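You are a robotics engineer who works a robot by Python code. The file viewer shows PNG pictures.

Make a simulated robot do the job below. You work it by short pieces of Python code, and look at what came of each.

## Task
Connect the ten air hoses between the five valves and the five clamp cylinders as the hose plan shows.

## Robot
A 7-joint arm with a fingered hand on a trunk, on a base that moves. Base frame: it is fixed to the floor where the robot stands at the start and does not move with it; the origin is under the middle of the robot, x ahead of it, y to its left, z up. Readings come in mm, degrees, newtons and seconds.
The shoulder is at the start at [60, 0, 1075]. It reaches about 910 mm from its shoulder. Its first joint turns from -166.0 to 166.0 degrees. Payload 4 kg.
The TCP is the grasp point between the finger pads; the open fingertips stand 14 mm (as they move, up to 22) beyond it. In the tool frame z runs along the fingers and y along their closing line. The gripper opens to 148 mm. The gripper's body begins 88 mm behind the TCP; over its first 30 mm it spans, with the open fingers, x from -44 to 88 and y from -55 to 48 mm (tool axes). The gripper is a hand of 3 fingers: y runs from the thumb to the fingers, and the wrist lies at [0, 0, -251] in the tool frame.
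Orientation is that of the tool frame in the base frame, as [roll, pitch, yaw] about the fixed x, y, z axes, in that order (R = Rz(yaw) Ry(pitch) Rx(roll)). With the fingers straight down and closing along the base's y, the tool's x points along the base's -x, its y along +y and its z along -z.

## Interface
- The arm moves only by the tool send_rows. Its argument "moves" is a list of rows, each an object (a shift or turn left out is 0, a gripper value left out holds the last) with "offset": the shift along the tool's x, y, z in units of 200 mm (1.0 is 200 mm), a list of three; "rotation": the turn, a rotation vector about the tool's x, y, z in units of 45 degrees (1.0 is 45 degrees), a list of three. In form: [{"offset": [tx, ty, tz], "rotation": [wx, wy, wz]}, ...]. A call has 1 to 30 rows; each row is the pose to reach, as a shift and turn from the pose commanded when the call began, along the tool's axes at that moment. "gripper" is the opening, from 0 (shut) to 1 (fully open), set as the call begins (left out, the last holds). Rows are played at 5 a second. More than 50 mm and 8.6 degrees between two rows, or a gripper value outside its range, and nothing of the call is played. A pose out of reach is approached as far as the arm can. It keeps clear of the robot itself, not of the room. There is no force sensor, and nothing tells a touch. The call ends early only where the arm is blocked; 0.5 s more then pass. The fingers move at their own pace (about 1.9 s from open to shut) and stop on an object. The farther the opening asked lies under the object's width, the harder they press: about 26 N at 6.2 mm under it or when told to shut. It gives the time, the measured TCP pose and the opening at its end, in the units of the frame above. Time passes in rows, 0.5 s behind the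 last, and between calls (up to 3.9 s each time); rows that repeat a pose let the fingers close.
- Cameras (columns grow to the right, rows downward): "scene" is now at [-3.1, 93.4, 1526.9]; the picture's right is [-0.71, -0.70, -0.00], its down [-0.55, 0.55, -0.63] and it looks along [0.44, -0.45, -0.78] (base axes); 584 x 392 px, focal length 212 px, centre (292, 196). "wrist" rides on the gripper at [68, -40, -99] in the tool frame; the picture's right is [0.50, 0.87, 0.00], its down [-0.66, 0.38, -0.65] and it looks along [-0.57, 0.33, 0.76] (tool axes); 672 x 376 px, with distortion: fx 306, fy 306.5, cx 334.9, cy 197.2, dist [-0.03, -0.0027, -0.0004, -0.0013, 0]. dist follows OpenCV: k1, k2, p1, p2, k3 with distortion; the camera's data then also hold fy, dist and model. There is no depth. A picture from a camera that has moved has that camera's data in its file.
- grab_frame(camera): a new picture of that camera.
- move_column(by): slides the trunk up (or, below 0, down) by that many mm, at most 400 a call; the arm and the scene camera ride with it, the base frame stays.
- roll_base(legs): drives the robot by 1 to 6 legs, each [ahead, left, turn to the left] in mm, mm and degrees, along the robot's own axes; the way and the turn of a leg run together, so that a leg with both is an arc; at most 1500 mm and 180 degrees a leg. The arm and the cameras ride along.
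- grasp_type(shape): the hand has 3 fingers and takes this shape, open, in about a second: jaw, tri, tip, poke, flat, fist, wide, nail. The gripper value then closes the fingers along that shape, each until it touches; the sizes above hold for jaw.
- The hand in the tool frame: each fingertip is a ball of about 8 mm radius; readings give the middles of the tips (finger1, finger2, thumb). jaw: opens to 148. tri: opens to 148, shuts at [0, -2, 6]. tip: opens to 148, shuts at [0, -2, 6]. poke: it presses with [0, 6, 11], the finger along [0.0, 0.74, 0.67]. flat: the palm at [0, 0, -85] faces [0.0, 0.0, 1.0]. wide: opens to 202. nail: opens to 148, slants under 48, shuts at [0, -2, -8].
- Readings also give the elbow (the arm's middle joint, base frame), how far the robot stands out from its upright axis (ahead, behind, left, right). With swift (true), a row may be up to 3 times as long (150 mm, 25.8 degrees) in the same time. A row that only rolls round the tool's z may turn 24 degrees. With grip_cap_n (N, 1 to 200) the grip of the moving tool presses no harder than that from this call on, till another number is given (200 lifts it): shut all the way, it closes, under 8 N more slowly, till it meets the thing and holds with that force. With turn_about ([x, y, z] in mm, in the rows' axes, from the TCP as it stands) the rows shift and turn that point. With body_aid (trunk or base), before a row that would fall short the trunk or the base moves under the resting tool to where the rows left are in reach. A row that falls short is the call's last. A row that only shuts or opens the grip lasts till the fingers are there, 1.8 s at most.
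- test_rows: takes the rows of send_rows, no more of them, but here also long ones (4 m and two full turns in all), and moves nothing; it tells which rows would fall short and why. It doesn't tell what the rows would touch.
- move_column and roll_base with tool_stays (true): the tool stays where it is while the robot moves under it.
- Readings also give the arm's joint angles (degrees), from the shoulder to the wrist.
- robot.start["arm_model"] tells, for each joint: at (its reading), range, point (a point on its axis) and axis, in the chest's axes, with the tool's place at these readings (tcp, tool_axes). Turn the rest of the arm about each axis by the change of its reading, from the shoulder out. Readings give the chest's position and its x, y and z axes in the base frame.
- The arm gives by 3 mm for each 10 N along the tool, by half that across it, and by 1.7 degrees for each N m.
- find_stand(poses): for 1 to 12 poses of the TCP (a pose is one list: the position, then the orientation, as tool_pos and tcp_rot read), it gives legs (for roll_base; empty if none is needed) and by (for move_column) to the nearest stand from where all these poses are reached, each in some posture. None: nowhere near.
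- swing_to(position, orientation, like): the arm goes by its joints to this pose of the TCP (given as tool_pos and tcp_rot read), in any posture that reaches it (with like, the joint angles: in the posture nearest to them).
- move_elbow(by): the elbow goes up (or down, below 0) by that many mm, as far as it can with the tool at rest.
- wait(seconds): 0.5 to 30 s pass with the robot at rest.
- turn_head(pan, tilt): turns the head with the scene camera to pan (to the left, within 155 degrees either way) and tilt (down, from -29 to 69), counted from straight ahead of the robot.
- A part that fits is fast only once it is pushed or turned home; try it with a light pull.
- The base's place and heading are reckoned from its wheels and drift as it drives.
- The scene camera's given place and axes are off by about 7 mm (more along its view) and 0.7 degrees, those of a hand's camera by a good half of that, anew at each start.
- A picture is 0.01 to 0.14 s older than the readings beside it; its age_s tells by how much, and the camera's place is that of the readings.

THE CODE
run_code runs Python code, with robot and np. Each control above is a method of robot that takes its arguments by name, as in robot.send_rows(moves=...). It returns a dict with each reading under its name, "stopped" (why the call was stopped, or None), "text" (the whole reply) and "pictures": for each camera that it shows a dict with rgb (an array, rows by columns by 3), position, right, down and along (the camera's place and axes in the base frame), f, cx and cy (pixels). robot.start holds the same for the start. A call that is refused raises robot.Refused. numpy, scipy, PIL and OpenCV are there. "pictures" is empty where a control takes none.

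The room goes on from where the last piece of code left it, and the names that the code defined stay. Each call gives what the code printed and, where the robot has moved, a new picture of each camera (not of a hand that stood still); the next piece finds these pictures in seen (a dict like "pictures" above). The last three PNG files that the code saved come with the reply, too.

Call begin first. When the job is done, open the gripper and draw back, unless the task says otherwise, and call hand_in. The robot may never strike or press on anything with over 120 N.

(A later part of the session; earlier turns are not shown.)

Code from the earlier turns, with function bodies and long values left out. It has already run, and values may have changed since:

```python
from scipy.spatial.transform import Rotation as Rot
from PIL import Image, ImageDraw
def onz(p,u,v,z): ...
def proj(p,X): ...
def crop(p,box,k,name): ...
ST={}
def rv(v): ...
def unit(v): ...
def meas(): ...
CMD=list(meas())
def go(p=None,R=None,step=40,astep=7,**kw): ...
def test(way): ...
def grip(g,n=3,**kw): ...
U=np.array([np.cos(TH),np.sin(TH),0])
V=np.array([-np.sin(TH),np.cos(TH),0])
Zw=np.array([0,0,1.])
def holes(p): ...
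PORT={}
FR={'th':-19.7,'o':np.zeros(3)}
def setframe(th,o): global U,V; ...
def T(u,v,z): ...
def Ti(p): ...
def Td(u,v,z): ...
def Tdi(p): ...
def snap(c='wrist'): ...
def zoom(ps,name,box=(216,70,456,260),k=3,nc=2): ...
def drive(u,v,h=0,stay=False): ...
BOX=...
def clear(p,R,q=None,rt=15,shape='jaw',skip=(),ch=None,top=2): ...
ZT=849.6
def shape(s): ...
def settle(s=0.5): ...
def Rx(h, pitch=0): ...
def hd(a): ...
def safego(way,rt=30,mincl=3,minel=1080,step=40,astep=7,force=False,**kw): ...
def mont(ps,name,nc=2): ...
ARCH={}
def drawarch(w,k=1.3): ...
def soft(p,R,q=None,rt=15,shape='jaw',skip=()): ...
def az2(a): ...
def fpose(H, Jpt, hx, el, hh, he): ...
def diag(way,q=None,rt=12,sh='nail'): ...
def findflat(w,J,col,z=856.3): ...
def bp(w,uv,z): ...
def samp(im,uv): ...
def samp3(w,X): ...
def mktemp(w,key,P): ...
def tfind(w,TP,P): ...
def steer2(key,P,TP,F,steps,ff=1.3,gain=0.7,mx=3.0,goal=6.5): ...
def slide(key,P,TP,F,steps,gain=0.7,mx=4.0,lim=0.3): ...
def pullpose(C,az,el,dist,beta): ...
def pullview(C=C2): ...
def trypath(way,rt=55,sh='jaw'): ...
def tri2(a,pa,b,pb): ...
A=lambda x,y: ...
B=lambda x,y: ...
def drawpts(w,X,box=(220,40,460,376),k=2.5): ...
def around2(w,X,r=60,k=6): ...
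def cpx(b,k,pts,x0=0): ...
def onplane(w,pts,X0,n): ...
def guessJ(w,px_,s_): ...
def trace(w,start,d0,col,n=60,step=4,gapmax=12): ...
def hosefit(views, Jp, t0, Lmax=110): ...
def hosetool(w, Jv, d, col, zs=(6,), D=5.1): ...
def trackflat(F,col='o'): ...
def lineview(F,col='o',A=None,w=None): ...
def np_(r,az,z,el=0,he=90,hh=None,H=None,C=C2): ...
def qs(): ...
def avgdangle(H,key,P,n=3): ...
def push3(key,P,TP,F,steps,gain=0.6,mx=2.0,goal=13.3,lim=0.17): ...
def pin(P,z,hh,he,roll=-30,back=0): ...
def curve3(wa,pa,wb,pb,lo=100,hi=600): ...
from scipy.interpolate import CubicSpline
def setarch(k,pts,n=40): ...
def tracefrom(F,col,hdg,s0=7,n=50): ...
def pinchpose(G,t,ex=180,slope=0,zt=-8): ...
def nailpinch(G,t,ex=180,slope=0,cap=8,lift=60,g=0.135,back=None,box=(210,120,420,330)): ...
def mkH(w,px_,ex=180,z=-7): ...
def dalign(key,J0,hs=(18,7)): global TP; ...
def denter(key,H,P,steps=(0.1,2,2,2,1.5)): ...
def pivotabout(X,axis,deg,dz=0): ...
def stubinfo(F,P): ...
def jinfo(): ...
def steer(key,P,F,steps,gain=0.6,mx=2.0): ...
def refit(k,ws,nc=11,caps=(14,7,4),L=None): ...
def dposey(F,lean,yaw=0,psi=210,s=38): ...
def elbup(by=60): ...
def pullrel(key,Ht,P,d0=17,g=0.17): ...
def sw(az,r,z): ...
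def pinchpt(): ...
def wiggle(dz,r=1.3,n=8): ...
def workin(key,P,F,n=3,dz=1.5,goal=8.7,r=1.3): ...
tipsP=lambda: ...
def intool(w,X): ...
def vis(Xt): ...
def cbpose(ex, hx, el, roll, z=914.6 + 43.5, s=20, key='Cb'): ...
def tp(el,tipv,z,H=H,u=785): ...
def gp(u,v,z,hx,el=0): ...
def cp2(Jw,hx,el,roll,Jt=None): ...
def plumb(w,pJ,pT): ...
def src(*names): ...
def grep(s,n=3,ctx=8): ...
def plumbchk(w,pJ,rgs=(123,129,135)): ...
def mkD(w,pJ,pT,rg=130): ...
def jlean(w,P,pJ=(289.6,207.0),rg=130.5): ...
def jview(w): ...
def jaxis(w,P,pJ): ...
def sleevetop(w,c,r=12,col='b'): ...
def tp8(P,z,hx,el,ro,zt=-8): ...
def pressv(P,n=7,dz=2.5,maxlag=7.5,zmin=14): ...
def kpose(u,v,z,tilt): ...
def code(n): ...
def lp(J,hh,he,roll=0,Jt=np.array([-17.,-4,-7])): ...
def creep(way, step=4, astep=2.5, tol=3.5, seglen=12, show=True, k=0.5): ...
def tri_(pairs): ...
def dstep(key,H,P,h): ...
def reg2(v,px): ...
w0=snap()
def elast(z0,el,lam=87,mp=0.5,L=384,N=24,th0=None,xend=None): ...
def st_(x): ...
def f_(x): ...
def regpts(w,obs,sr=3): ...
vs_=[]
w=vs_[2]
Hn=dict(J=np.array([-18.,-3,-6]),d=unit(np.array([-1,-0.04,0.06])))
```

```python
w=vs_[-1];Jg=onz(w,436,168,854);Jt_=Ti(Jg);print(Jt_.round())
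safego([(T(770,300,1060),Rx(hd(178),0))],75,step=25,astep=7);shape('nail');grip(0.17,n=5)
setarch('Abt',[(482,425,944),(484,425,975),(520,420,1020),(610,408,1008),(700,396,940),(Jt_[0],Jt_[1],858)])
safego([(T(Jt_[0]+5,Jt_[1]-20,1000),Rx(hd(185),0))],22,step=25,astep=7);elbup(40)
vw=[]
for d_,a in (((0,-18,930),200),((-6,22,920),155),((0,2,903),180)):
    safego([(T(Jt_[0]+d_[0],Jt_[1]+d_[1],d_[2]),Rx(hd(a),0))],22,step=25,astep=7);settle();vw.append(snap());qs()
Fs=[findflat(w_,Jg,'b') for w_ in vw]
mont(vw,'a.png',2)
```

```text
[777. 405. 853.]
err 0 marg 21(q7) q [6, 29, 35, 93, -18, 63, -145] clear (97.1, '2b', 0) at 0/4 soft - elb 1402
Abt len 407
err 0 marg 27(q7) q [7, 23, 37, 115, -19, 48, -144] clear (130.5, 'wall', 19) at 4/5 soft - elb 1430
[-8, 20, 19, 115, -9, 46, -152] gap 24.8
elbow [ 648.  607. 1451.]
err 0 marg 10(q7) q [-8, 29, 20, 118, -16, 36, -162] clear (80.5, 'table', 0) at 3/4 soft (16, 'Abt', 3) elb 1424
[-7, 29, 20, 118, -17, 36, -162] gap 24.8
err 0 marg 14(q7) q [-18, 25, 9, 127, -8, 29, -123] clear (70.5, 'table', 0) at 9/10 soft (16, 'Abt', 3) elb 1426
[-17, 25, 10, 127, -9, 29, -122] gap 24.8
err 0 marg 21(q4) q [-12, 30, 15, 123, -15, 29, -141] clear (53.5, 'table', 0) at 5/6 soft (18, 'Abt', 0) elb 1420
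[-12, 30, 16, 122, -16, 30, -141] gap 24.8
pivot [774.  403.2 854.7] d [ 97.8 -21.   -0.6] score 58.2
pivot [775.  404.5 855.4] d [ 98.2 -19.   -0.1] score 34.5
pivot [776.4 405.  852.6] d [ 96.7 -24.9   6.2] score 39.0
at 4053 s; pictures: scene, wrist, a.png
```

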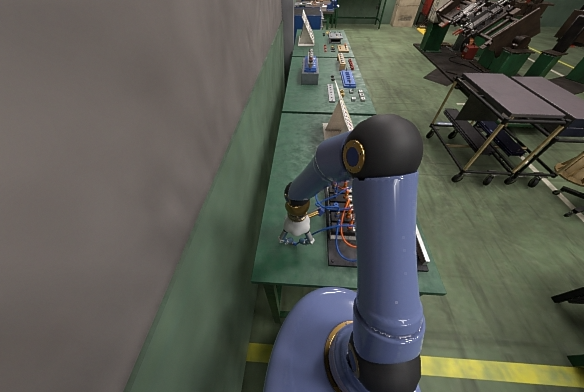

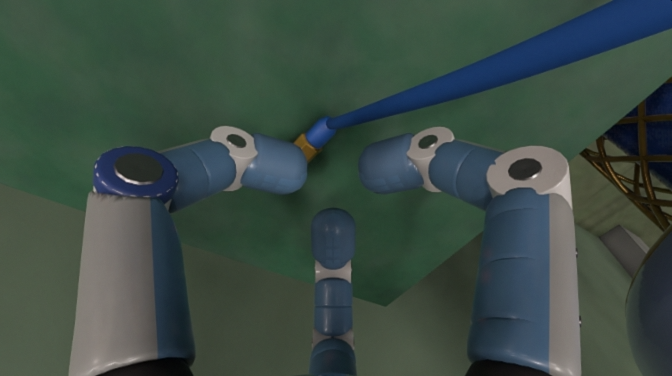

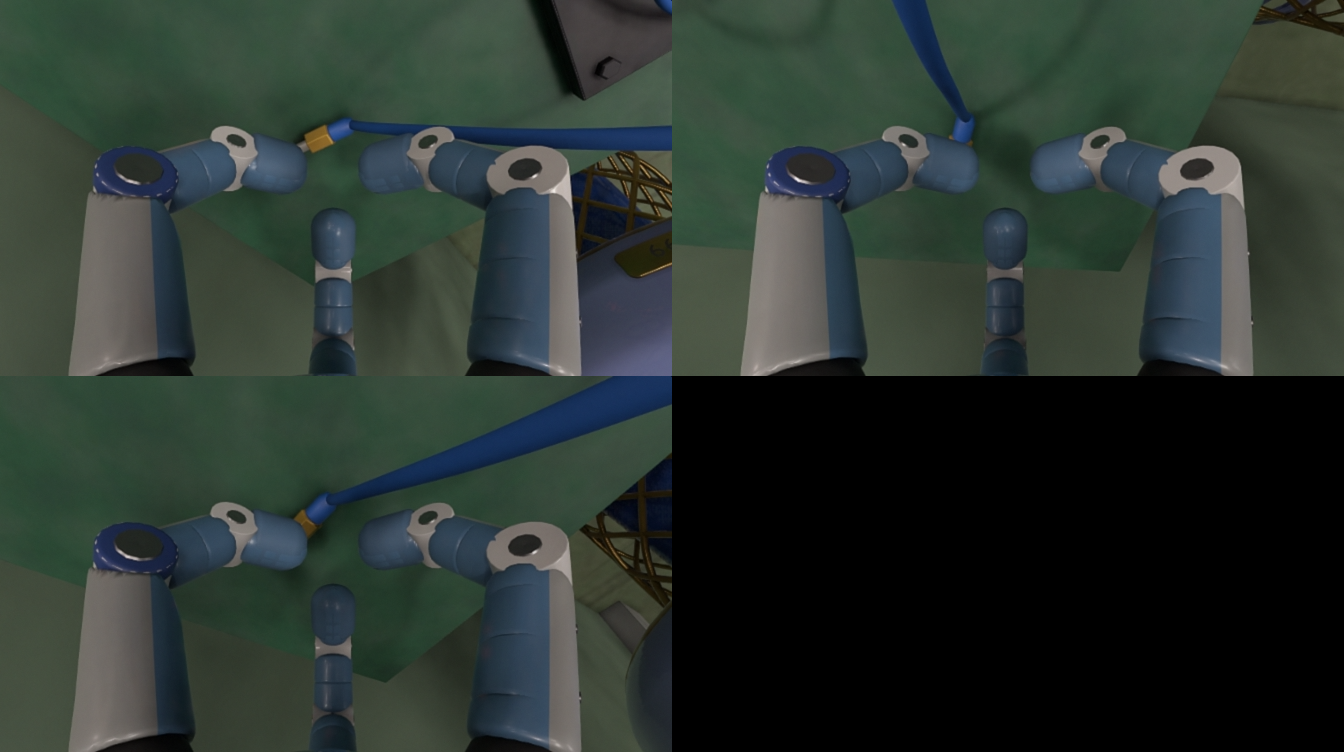

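```python
tr=[trace(vw[0],(358,127),unit(np.array([1,0.08])),'b',n=60,step=3),trace(vw[1],(289,108),unit(np.array([-0.45,-1])),'b',n=36,step=3),trace(vw[2],(340,121),unit(np.array([1,-0.3])),'b',n=70,step=3)]
print([len(t_) for t_ in tr]);Jp=np.mean([F_['Jp'] for F_ in Fs],0);Jp[2]=max(Jp[2],T(0,0,854.2)[2])
vs=[(w_,t_,F_['Jp']) for w_,t_,F_ in zip(vw,tr,Fs)]
Q=hosefit(vs,Jp,unit(hd(-3)-0.9*Zw),Lmax=90);print(Ti(Q[[0,12,22,36,48,70,110]]).round(1))
mont([drawpts(w_,Q[::6]-Jp+Jv,(200,0,600,220),1.5) for w_,_,Jv in vs],'a.png',2);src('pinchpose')
```

```text
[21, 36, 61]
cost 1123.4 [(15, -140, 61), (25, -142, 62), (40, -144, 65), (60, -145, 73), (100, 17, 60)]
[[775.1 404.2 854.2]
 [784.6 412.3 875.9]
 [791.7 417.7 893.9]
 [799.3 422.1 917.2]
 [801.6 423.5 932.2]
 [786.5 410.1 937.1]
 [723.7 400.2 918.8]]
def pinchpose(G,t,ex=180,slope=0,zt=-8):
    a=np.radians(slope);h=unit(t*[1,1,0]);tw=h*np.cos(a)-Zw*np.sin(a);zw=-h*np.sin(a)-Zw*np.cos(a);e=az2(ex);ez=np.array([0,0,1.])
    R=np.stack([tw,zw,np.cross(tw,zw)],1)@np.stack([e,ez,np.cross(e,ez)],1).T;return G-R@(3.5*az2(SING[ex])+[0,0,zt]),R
at 4053 s; pictures: a.png
```

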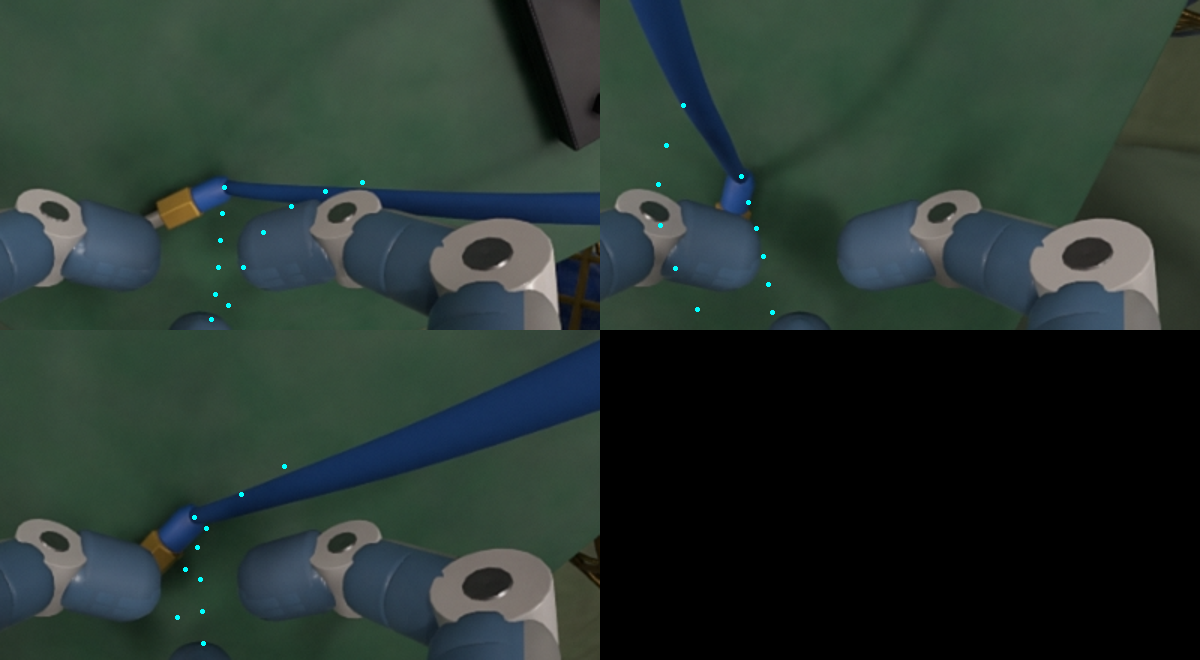

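```python
def dens(P_,st=3):
    P_=np.array(P_,float);s_=np.r_[0,np.cumsum(np.linalg.norm(np.diff(P_,axis=0),axis=1))];return CubicSpline(s_,P_,bc_type='natural')(np.arange(0,s_[-1],st))
def cline(w,axis,rng,lo,hi):
    im=w['rgb'].astype(float);m=((im[...,2]-im[...,1]>18)&(im[...,2]>1.9*im[...,0])).astype(float);out=[]
    for k in rng:
        a=m[lo:hi,k] if axis=='x' else m[k,lo:hi];i=np.nonzero(a)[0]
        if len(i): c=(i[0]+i[-1])/2+lo;out.append((k,c,len(i)) if axis=='x' else (c,k,len(i)))
    return np.array(out)
A0=cline(vw[0],'x',(356,370,385,400,480,560,620,665),110,156);A1=cline(vw[1],'y',(108,95,80,60,40,20,2),200,330);A2=cline(vw[2],'x',(340,360,390,430,480,540,600),0,128)
print(A0,A1,A2)
tr=[dens(np.vstack([proj(w_,F_['Jp']),A[:,:2]])) for w_,F_,A in zip(vw,Fs,(A0[[0,1,2,5,6,7]],A1,A2))]
vs=[(w_,t_,F_['Jp']) for w_,t_,F_ in zip(vw,tr,Fs)]
for sl in (0.6,1.0,1.3):
    Q=hosefit(vs,Jp,unit(hd(-3)-sl*Zw),Lmax=90);print(Ti(Q[[0,12,22,36,48,70,110]]).round(1).tolist())
mont([drawpts(w_,Q[::6]-Jp+Jv,(200,0,600,220),1.5) for w_,_,Jv in vs],'a.png',2)
```

```text
[[356.  125.    9. ]
 [370.  127.    9. ]
 [385.  128.   11. ]
 [400.  129.   11. ]
 [480.  134.5  14. ]
 [560.  138.   19. ]
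 [620.  138.5  22. ]
 [665.  137.5  24. ]] [[286.5 108.   12. ]
 [280.   95.   15. ]
 [270.5  80.   20. ]
 [260.   60.   23. ]
 [251.5  40.   26. ]
 [243.5  20.   30. ]
 [236.5   2.   32. ]] [[340.  121.5  12. ]
 [360.  115.   13. ]
 [390.  105.5  18. ]
 [430.   92.5  24. ]
 [480.   75.5  30. ]
 [540.   53.   39. ]
 [600.   29.5  46. ]]
cost 7.7 [(15, 2, 56), (25, 2, 56), (40, 2, 56), (60, 1, 55), (100, 2, 54)]
[[775.1, 404.2, 854.2], [769.6, 404.0, 862.3], [765.0, 403.8, 869.1], [758.5, 403.6, 878.6], [752.7, 403.5, 886.4], [741.8, 403.4, 900.8], [722.7, 402.9, 927.3]]
cost 7.7 [(15, 2, 56), (25, 2, 56), (40, 2, 56), (60, 1, 55), (100, 2, 54)]
[[775.1, 404.2, 854.2], [769.6, 404.0, 862.3], [765.0, 403.8, 869.1], [758.5, 403.6, 878.6], [752.7, 403.5, 886.4], [741.8, 403.4, 900.8], [722.7, 402.9, 927.3]]
cost 7.7 [(15, 2, 56), (25, 2, 56), (40, 2, 56), (60, 1, 55), (100, 2, 54)]
[[775.1, 404.2, 854.2], [769.6, 404.0, 862.3], [765.0, 403.8, 869.1], [758.5, 403.6, 878.6], [752.7, 403.5, 886.4], [741.8, 403.4, 900.8], [722.7, 402.9, 927.3]]
at 4053 s; pictures: a.png
```

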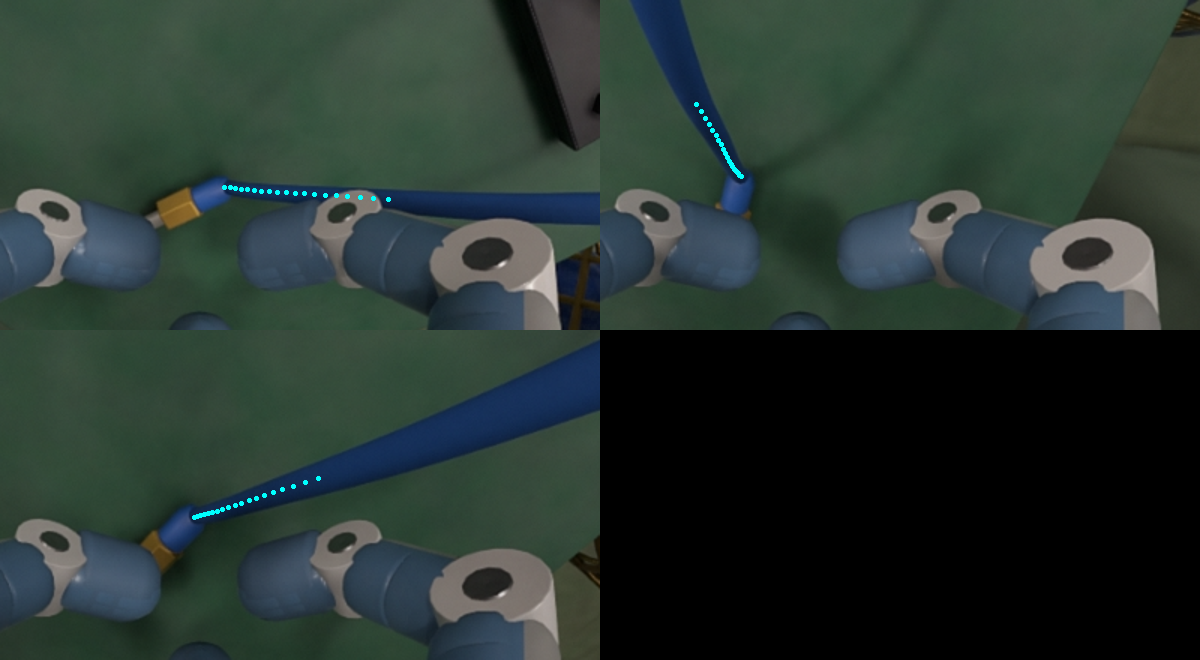

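```python
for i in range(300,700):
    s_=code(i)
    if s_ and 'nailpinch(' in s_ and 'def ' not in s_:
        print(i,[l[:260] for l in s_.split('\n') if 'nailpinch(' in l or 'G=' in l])
t=unit(Q[10]-Q[38])
def pp(G,t,ex,slope,roll):
    c,R=pinchpose(G,t,ex,slope);tw=R@az2(ex);Rr=rv(tw*roll);return G+Rr@(c-G),Rr@R
for s_ in (18,22,26,34,44):
    G=Q[int(round(s_*110/90))]
    for sl in (35,45,56):
        print(s_,sl,[(ro,clear(*pp(G,t,180,sl,ro),None,16,'nail',top=1)[0][0]) for ro in (-40,-30,-20,0,20,30,40)])
```

```text
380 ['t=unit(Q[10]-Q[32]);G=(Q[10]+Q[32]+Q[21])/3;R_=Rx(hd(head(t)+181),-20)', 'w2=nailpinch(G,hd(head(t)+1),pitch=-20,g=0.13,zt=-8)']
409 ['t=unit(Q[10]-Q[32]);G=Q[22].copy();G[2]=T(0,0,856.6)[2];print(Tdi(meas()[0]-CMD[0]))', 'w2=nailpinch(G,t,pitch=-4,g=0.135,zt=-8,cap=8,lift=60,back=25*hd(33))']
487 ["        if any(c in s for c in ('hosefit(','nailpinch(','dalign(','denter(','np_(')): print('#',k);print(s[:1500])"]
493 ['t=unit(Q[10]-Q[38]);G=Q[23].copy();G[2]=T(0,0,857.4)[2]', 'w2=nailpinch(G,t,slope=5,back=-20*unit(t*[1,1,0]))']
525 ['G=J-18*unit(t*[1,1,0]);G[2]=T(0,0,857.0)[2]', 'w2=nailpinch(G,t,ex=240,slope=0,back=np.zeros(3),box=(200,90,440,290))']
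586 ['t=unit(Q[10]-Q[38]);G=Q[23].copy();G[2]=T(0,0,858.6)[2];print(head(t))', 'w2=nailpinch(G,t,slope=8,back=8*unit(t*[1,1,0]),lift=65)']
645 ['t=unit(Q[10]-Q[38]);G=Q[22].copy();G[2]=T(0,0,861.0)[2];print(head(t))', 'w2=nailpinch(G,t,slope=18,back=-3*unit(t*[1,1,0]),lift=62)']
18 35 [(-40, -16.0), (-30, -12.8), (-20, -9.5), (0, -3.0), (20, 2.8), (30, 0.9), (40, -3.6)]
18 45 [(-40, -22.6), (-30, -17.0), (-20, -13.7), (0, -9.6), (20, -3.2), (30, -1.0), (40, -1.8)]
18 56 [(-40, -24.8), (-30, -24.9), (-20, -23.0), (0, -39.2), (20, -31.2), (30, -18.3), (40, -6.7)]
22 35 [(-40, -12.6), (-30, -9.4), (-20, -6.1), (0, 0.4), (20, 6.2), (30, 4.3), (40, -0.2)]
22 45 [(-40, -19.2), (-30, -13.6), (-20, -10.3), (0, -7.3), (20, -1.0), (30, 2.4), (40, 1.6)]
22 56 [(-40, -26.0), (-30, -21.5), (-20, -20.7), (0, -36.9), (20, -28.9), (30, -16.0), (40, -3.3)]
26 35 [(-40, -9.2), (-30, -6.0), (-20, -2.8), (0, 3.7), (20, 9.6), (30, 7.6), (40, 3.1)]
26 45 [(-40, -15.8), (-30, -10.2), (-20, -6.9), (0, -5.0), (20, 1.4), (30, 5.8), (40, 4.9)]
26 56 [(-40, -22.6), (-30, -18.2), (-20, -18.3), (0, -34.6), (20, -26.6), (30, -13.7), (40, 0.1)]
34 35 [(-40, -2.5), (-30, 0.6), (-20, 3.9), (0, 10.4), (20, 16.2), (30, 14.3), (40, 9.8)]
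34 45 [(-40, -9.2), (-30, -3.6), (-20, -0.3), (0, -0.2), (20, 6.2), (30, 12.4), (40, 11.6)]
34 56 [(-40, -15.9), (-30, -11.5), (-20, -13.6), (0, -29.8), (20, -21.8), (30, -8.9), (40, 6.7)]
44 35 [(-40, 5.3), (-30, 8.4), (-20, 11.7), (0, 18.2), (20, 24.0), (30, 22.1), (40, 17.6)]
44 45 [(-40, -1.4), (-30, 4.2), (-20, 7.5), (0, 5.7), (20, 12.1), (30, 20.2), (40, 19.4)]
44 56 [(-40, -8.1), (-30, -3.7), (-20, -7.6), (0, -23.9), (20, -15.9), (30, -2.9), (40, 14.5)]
at 4053 s; pictures: none, as the robot has not moved
```

```python
for lam in (70,87):
    th=np.linspace(1.57,-1,24)
    for xe in (293,310,325,340,350,360):
        x,z,th=elast(946,90,lam=lam,L=398,th0=th,xend=xe,mp=1.0 if False else 0.5);wt=1/(lam**2*1.5*398)*1.15
        print(lam,xe,'x %.0f z %.0f top %.0f slope %.0f'%(x[-1],z[-1],z.max(),np.degrees(th[-1])),'pull/hoseweight %.2f'%(2e-4*(xe-x[-1])/(wt*398)),'start kink %.0f'%(90-np.degrees(th[0])))
```

```text
70 293 x 293 z 854 top 1019 slope -50 pull/hoseweight -0.21 start kink 7
70 310 x 310 z 854 top 1010 slope -41 pull/hoseweight -0.07 start kink 8
70 325 x 325 z 854 top 1002 slope -33 pull/hoseweight 0.19 start kink 10
70 340 x 339 z 854 top 992 slope -27 pull/hoseweight 0.77 start kink 13
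70 350 x 349 z 869 top 991 slope -22 pull/hoseweight 1.06 start kink 13
70 360 x 359 z 891 top 990 slope -16 pull/hoseweight 1.41 start kink 14
87 293 x 293 z 854 top 1018 slope -52 pull/hoseweight -0.12 start kink 7
87 310 x 310 z 854 top 1010 slope -43 pull/hoseweight 0.16 start kink 8
87 325 x 325 z 860 top 1004 slope -36 pull/hoseweight 0.51 start kink 10
87 340 x 340 z 885 top 1004 slope -28 pull/hoseweight 0.74 start kink 10
87 350 x 349 z 900 top 1002 slope -22 pull/hoseweight 1.11 start kink 11
87 360 x 359 z 904 top 995 slope -18 pull/hoseweight 2.06 start kink 13
at 4053 s; pictures: none, as the robot has not moved
```

```python
s=snap('scene');Image.fromarray(np.clip(s['rgb'][250:392,180:320].astype(float)*1.8,0,255).astype(np.uint8)).resize((840,852),Image.BICUBIC).save('a.png')
print([Ti(onz(s,x,y,0)).round().tolist() for x,y in ((248,343),(245,361))])
res=[]
for s_ in (21,23,25):
    G=Q[int(round(s_*110/90))]
    for sl in (42,46,50):
        for ro in (25,30,35,40):
            p,R=pp(G,t,180,sl,ro);c_=dict((k,d) for d,k,i in clear(p,R,None,16,'nail',top=8));c2=dict((k,d) for d,k,i in clear(p,R,None,11,'nail',top=8));res.append((s_,sl,ro,c_.get('table'),c2.get('table'),c_.get('wall')))
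for r_ in res: print(r_)
```

```text
[[1059.0, 667.0, -1.0], [1058.0, 756.0, -1.0]]
(21, 42, 25, 2.5, 4.6, 11.8)
(21, 42, 30, 3.6, 5.5, 17.4)
(21, 42, 35, 2.3, 4.4, 24.2)
(21, 42, 40, 0.3, 2.7, 32.0)
(21, 46, 25, 0.1, 2.5, 0.7)
(21, 46, 30, 1.1, 3.4, 6.8)
(21, 46, 35, 2.0, 4.1, 14.1)
(21, 46, 40, 1.1, 3.3, 22.6)
(21, 50, 25, -2.2, 0.5, -9.7)
(21, 50, 30, -1.2, 1.3, -3.1)
(21, 50, 35, -0.4, 2.0, 4.7)
(21, 50, 40, 0.3, 2.6, 13.8)
(23, 42, 25, 3.9, 6.0, 12.7)
(23, 42, 30, 4.9, 6.9, 18.4)
(23, 42, 35, 3.7, 5.8, 25.1)
(23, 42, 40, 1.7, 4.1, 33.0)
(23, 46, 25, 1.5, 3.9, 1.6)
(23, 46, 30, 2.5, 4.7, 7.7)
(23, 46, 35, 3.4, 5.5, 15.0)
(23, 46, 40, 2.4, 4.7, 23.5)
(23, 50, 25, -0.8, 1.8, -8.8)
(23, 50, 30, 0.1, 2.6, -2.2)
(23, 50, 35, 0.9, 3.3, 5.7)
(23, 50, 40, 1.7, 4.0, 14.7)
(25, 42, 25, 5.9, 8.0, 14.1)
(25, 42, 30, 6.9, 8.9, 19.8)
(25, 42, 35, 5.7, 7.8, 26.5)
(25, 42, 40, 3.7, 6.1, 34.3)
(25, 46, 25, 3.5, 5.9, 3.0)
(25, 46, 30, 4.5, 6.8, 9.1)
(25, 46, 35, 5.4, 7.5, 16.4)
(25, 46, 40, 4.5, 6.7, 24.9)
(25, 50, 25, 1.2, 3.9, -7.4)
(25, 50, 30, 2.1, 4.6, -0.8)
(25, 50, 35, 3.0, 5.4, 7.0)
(25, 50, 40, 3.7, 6.0, 16.1)
at 4053 s; pictures: a.png
```

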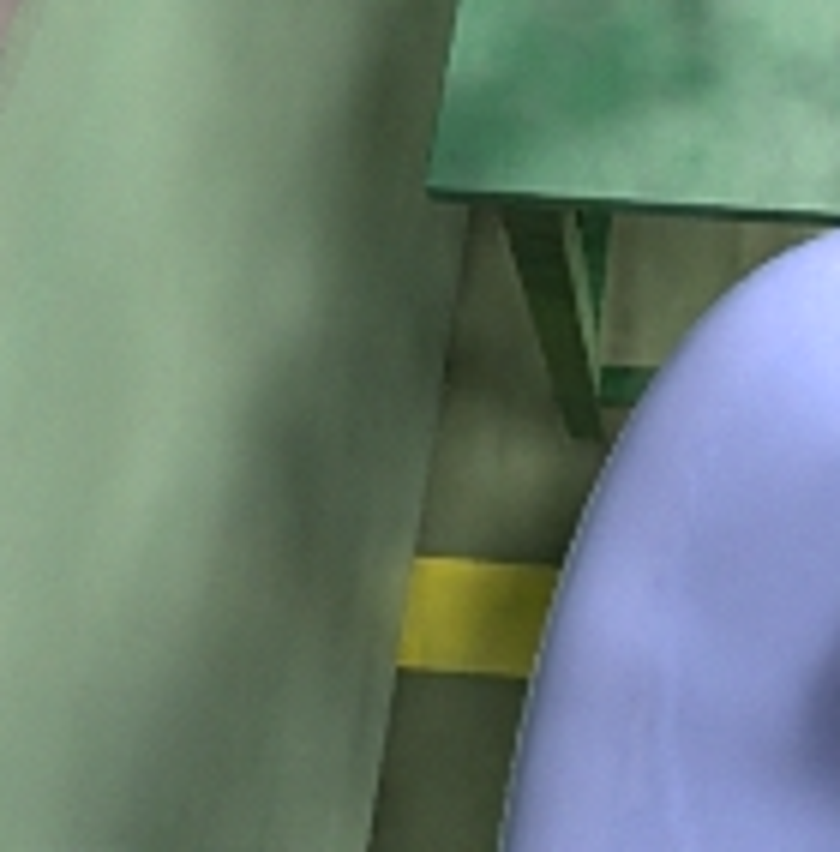

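```python
G=Q[28].copy();print(Ti(G));c,R=pp(G,t,180,48,35);up=-R[:,2]
cm,Rm=pp(G+[0,0,45]+20*U,t,180,22,15)
way=[(T(790,395,935),Rx(hd(182),0)),(cm,Rm),(c+32*up+[0,0,10],R),(c+14*up,R)]
setarch('Abt',[(482,425,944),(484,425,975),(520,420,1015),(600,410,1010),(680,404,965),(722,403,927),(775,404,856)])
diag(way+[(c,R)],rt=17);print(test(way+[(c,R)]).split('\n')[0])
safego(way,17,step=10,astep=4,gripper=0.135,mincl=1,minel=1000);settle(0.5);w0=snap();print(Tdi(meas()[0]-CMD[0]));qs()
Image.fromarray(drawpts(w0,Q[[0,12,28,40,60,90]],(210,60,470,300),4)).save('a.png')
```

```text
[762.3 403.7 873.2]
Abt len 403
[790. 395. 935.] wr [ 790.  395. 1186.] [-11, 28, 18, 119, -14, 36, -144] err 0 (85.5, 'table', 0) [(30, 'Abt', 3), (85, 'Db2b', 40)]
[780. 409. 912.] wr [ 873.  348. 1137.] [-24, 43, 12, 100, -20, 64, -132] err 0 (54.3, 'wall', 39) [(27, 'Abt', 0), (83, 'Db2b', 40)]
[779. 393. 898.] wr [ 937.  255. 1035.] [-30, 70, 6, 63, -18, 104, -127] err 0 (-9.9, 'wall', 39) [(27, 'Abt', 0), (74, 'Db2b', 40)]
[767. 403. 878.] wr [ 926.  265. 1015.] [-30, 70, 5, 67, -18, 99, -126] err 0 (1.4, 'wall', 39) [(5, 'Abt', 0), (57, 'Db2b', 40)]
[759. 411. 870.] wr [ 917.  273. 1008.] [-29, 69, 5, 70, -18, 97, -125] err 0 (1.7, 'table', 15) [(0, 'Abt', 0), (49, 'Db2b', 40)]
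every row is in reach
err 0 marg 11(q6) q [-30, 70, 5, 67, -18, 99, -126] clear (-9.9, 'wall', 39) at 14/16 soft (5, 'Abt', 0) elb 1226
Traceback (most recent call last):
  File "code719", line 6, in <module>
    safego(way,17,step=10,astep=4,gripper=0.135,mincl=1,minel=1000);settle(0.5);w0=snap();print(Tdi(meas()[0]-CMD[0]));qs()
    ~~~~~~^^^^^^^^^^^^^^^^^^^^^^^^^^^^^^^^^^^^^^^^^^^^^^^^^^^^^^^^^
  File "code80", line 12, in safego
    if not force and (e[0]>2 or e[2]<mincl or e[3]<minel): raise RuntimeError('unsafe path')
                                                           ^^^^^^^^^^^^^^^^^^^^^^^^^^^^^^^^^
RuntimeError: unsafe path
at 4053 s; pictures: scene, wrist
```

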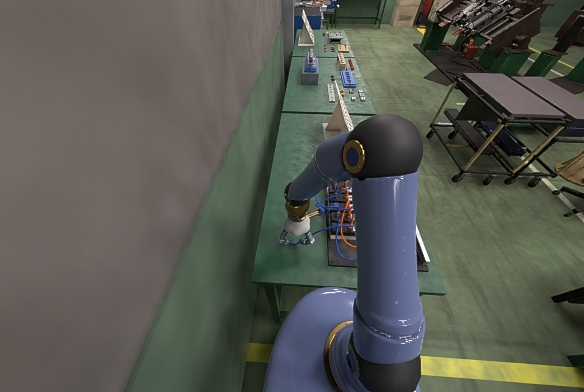

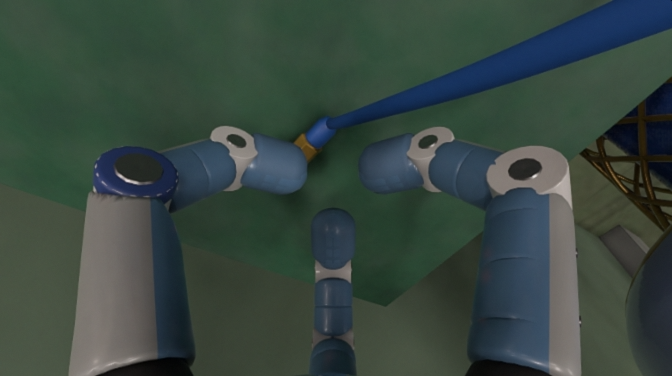

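```python
print('table corner',Ti(onz(s,250.7,280.8,ZT)).round(),'pivot seen',proj(s,Jp),'board corner',proj(s,T(660,482,858)))
Image.fromarray(drawpts(s,np.array([T(660,482,858),Jp,PORT['1b']+[0,0,32],T(915,545,ZT),T(975,660,0),T(975,760,0),T(1025,660,0),T(1025,760,0),T(1025,400,0)]),(230,210,360,375),6)).save('a.png')
# table corner from the wrist views
for w_,px_ in ((vs_[4],(444.5,263.5)),(vw[2],(385,305))): print(Ti(onz(w_,*px_,ZT)).round())
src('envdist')
```

```text
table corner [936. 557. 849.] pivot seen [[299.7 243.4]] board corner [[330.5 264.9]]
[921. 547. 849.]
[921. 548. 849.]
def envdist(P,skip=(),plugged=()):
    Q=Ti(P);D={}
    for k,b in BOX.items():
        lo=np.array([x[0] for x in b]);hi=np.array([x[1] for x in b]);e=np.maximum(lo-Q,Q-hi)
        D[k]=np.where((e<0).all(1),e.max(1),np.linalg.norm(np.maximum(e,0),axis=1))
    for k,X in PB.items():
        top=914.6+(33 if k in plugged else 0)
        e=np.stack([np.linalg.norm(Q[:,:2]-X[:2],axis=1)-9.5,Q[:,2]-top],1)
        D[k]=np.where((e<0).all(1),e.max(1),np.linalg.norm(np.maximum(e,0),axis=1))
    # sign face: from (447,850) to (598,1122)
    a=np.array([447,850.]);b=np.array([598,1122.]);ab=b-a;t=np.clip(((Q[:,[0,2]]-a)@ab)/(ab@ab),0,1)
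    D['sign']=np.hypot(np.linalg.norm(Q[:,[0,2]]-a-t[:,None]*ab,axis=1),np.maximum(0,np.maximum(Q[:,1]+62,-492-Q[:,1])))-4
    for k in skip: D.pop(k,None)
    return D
at 4053 s; pictures: a.png
```

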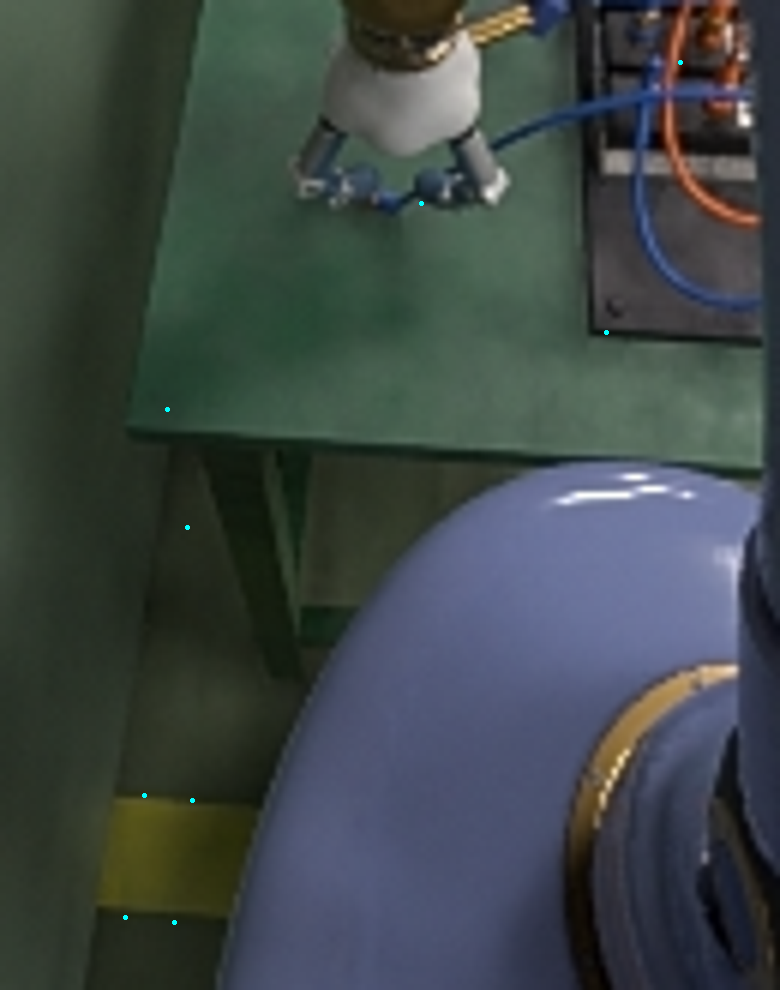

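```python
print(BOX['wall']);b_=[list(x) for x in BOX['wall']];b_[0][0]=1005;BOX['wall']=[tuple(x) for x in b_]
safego(way,17,step=10,astep=4,gripper=0.135,mincl=1,minel=1000);settle(0.5);w0=snap();print(Tdi(meas()[0]-CMD[0]));qs()
Image.fromarray(drawpts(w0,Q[[0,12,28,40,60,90]],(210,60,470,300),4)).save('a.png')
```

```text
((975, 1200), (-3000, 3000), (0, 3000))
err 0 marg 11(q6) q [-30, 70, 5, 67, -18, 99, -126] clear (9.4, 'table', 15) at 15/16 soft (5, 'Abt', 0) elb 1226
Traceback (most recent call last):
  File "code80", line 13, in safego
    ok=gow(way,step,astep,**kw)
  File "code6", line 34, in gow
    def gow(way,step=40,astep=7,**kw): return play(mkrows(way,step,astep),**kw)
                                              ~~~~^^^^^^^^^^^^^^^^^^^^^^^^^^^^^
  File "code6", line 28, in play
    p,R=meas();e=np.linalg.norm(p-CMD[0]);a=np.degrees(np.linalg.norm(Rot.from_matrix(R.T@CMD[1]).as_rotvec()))
        ~~~~^^
  File "code6", line 6, in meas
    def meas(): return np.array(ST['tool_pos'],float),Rm(ST['tcp_rot'])
                                                      ~~^^^^^^^^^^^^^^^
TypeError: 'numpy.ndarray' object is not callable
at 4058 s; pictures: scene, wrist
```

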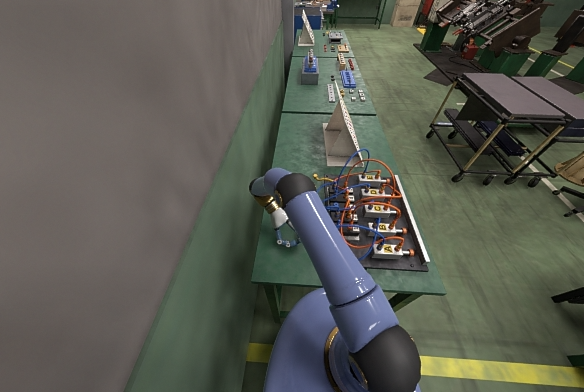

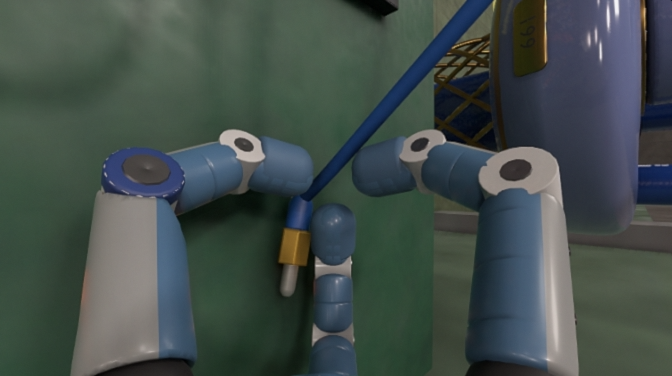

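```python
def Rm(rpy): return Rot.from_euler('xyz',rpy,degrees=True).as_matrix()
print(Ti(CMD[0]),Ti(way[-1][0]),Tdi(meas()[0]-CMD[0]));settle(0.5);w0=snap();qs();print(ST['fingertips'])
Image.fromarray(drawpts(w0,Q[[0,12,28,40,60,90]],(210,60,470,300),4)).save('a.png')
p,R_=meas();print((Q[[0,16,28,40,60]]-p)@R_)
```

```text
[767.4 403.3 877.8] [767.4 403.3 877.8] [-0.6  0.3  1.2]
[-30, 70, 5, 66, -18, 100, -126] gap 19.4
[[15.7, 8.6, -7.7], [-14.6, 8.7, -9.1], [0.7, -17.6, -8.0]]
[[-23.9  -5.8   9. ]
 [-11.   -4.8   7.5]
 [ -1.2  -4.    6.4]
 [  8.5  -3.2   5.5]
 [ 24.8  -2.1   4.6]]
at 4058 s; pictures: scene, wrist, a.png
```

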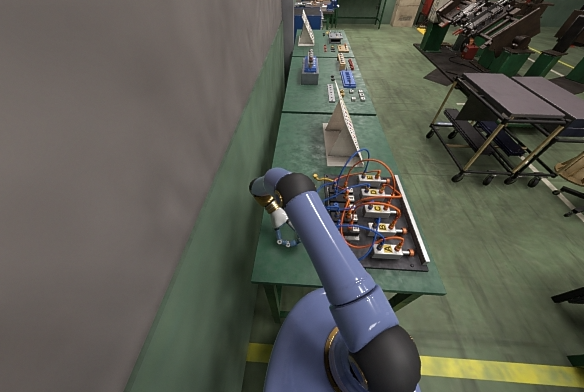

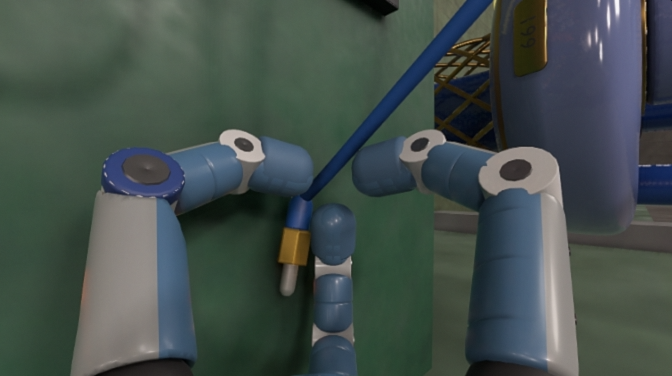

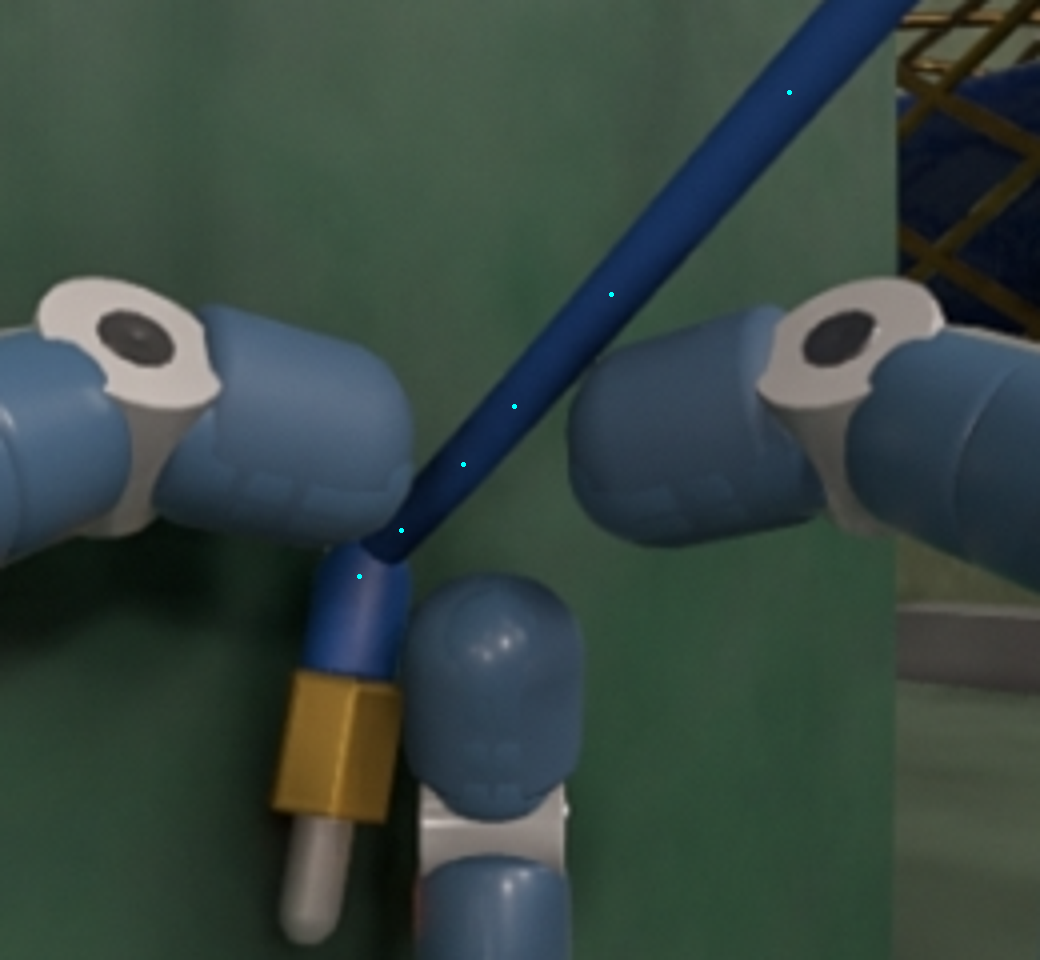

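```python
lag=meas()[0]-CMD[0];go(c-lag*[0.5,0.5,0.7]-0.5*up*-1*0,R,step=3);w0=snap();print('at',Tdi(meas()[0]-c),ST['fingertips']);p,R_=meas();print((Q[[0,16,28,40]]-p)@R_)
grip(0.0,n=7,grip_cap_n=7);w1=snap();print('closed',ST['finger_gap'],ST['fingertips'],Tdi(meas()[0]-CMD[0]))
zoom([w0,w1],'a.png',(220,110,420,320),4,2)
```

```text
at [ 1.   1.2 -1.6] [[15.7, 8.6, -7.7], [-14.6, 8.7, -9.1], [0.7, -17.6, -8.0]]
[[-20.8  -6.1  -6.3]
 [ -7.9  -5.   -7.8]
 [  1.9  -4.2  -8.9]
 [ 11.6  -3.5  -9.8]]
closed 3.7 [[11.0, 6.0, -6.7], [-10.1, 6.4, -8.2], [0.1, -10.1, -6.2]] [ 0.9  1.3 -0.7]
at 4062 s; pictures: scene, wrist, a.png
```

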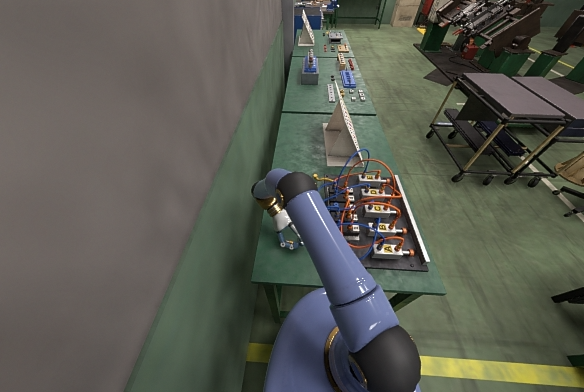

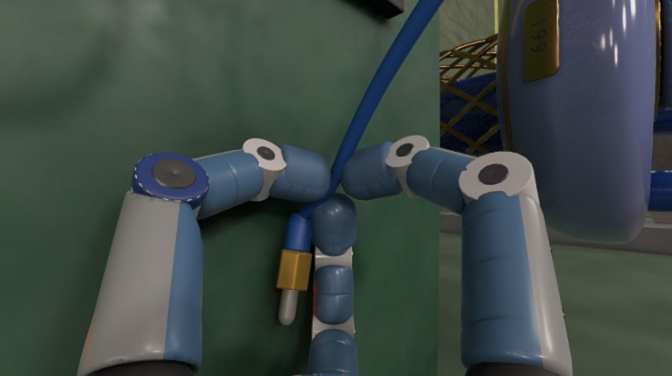

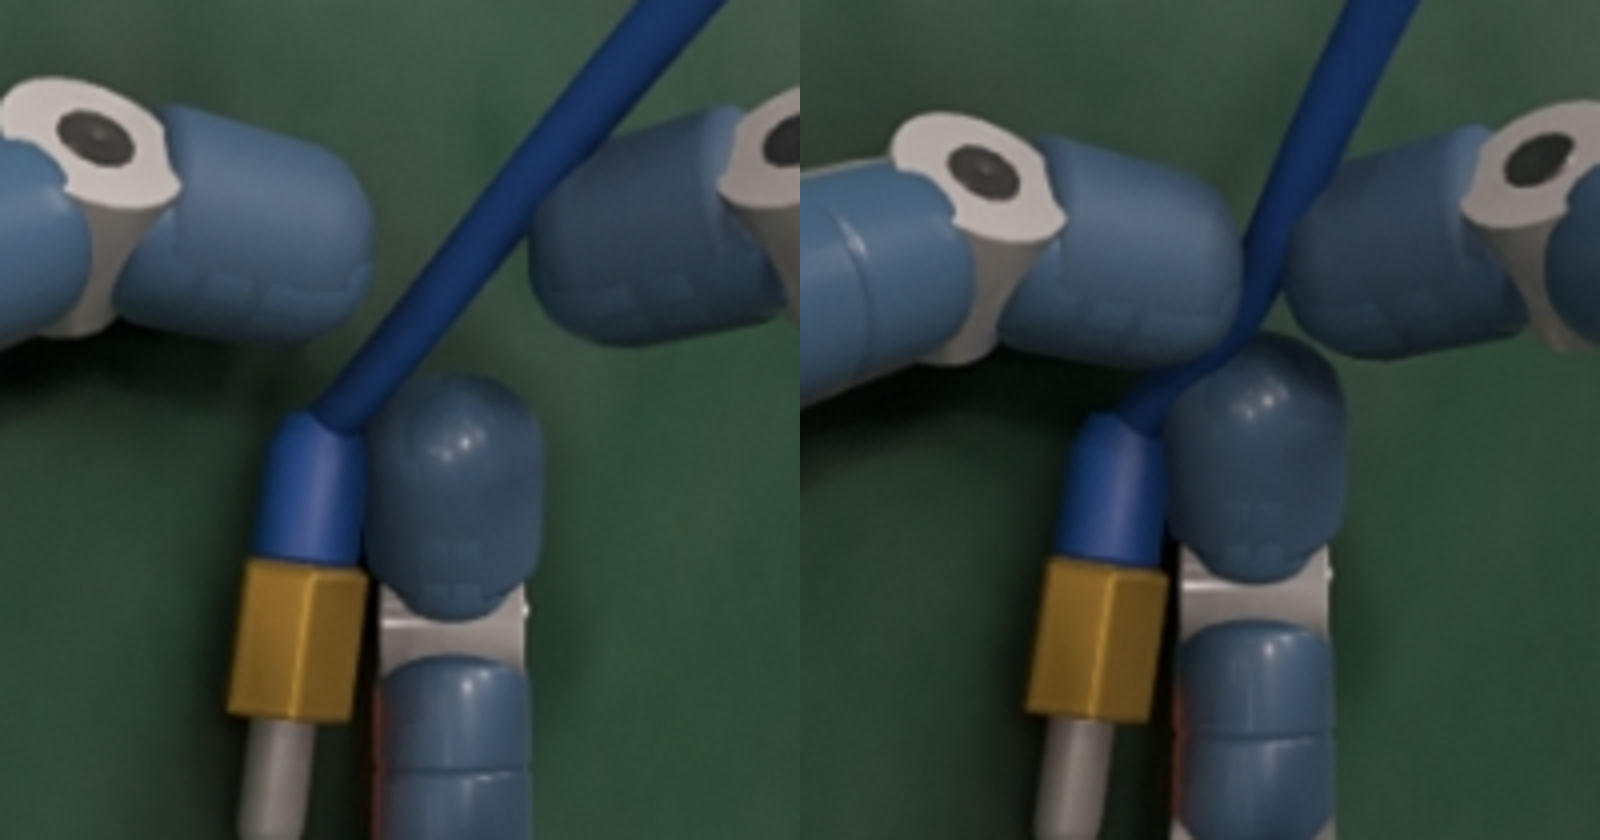

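```python
go(CMD[0]+Td(-2,0,20),step=5);g1=ST['finger_gap'];go(CMD[0]+Td(-10,0,42),step=8);settle(1.2);w2=snap();print(g1,ST['finger_gap'],ST['fingertips']);zoom([w2],'a.png',(220,110,420,320),4,1)
```

```text
3.9 3.9 [[11.0, 6.0, -6.7], [-10.1, 6.4, -8.2], [0.1, -10.1, -6.2]]
at 4066 s; pictures: scene, wrist, a.png
```

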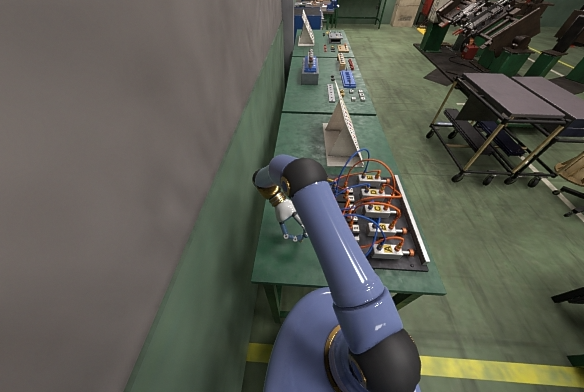

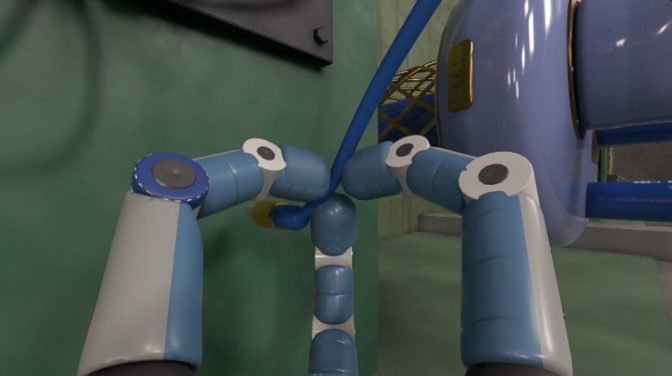

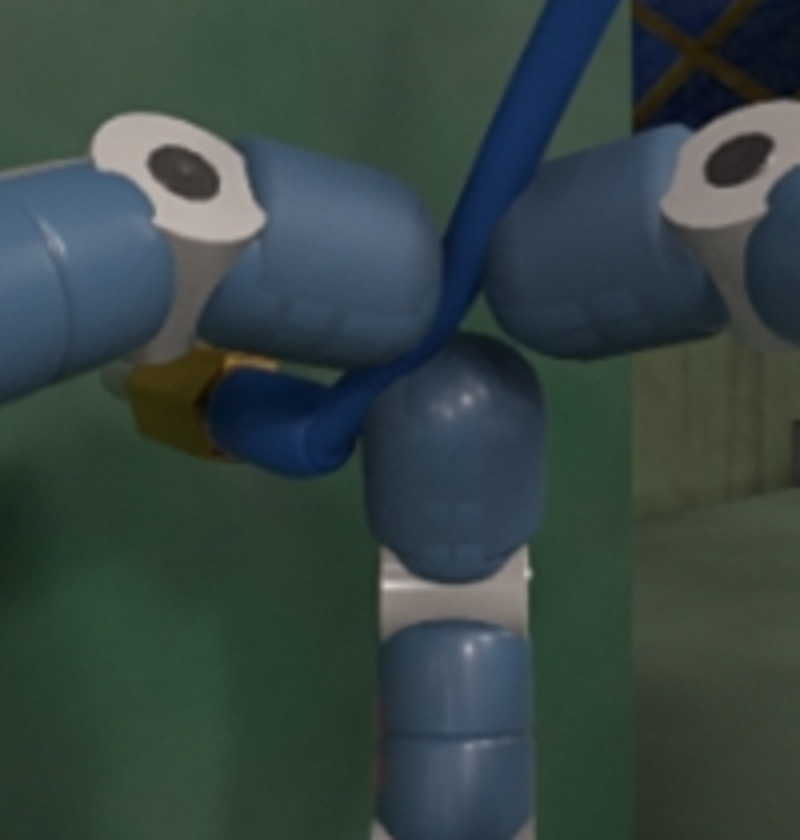

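```python
Hn=mkH(w2,(300,219));Hn['d']=unit(np.array([-1,-0.1,0.03]));Hn['tip']=Hn['J']+46*Hn['d']
print(grip(0,n=2,grip_cap_n=11));ARCH.pop('Abt',None);print(Ti(meas()[0]+meas()[1]@Hn['J']))
way=[fpose(Hn,(738,388,975),178,52,-15,38),fpose(Hn,(695,335,1015),160,64,-6,24),fpose(Hn,(655,280,1020),145,80,-4,9),fpose(Hn,(623,246,997),140,90,-3,0),fpose(Hn,(622,245,946),140,90,-3,0)]
q=diag(way);print(test(way).split('\n')[0])
safego(way[:2],12,step=9,astep=3);settle(0.5);qs();w=snap();crop(snap('scene'),(250,130,450,300),5,'a.png')
```

```text
Jt [-20.5  -4.7  -7. ]
(3.2, [[11.0, 6.0, -6.7], [-10.1, 6.4, -8.2], [0.1, -10.1, -6.2]])
[762.2 403.4 917. ]
[720. 393. 987.] wr [ 908.  342. 1145.] [-33, 44, 5, 94, -32, 87, -127] err 0 (48.8, 'wall', 39) [(74, 'Db2b', 29), (105, 'Bb1b', 27)]
[ 680.  341. 1030.] wr [ 903.  319. 1144.] [-35, 46, -2, 90, -43, 93, -123] err 0 (54.4, 'wall', 39) [(68, 'Db2b', 27), (88, 'Bo1o', 1)]
[ 645.  285. 1039.] wr [ 891.  269. 1084.] [-35, 59, -8, 78, -53, 101, -130] err 0 (65.1, '2b', 15) [(36, 'Db2b', 18), (64, 'Eb4b', 29)]
[ 616.  249. 1018.] wr [ 866.  236. 1025.] [-32, 69, -11, 69, -59, 103, -137] err 0 (32.2, '2b', 18) [(10, 'Db2b', 19), (13, 'Eb4b', 29)]
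[615. 248. 967.] wr [865. 235. 974.] [-32, 76, -10, 64, -59, 102, -135] err 0 (8.5, '4b', 29) [(-9, 'Cb5b', 19), (-6, 'Db2b', 22)]
every row is in reach
err 0 marg 18(q6) q [-35, 46, -2, 90, -43, 93, -123] clear (46.8, 'wall', 39) at 2/9 soft - elb 1297
[-36, 46, -3, 90, -43, 93, -123] gap 3.6
at 4074 s; pictures: scene, wrist, a.png
```

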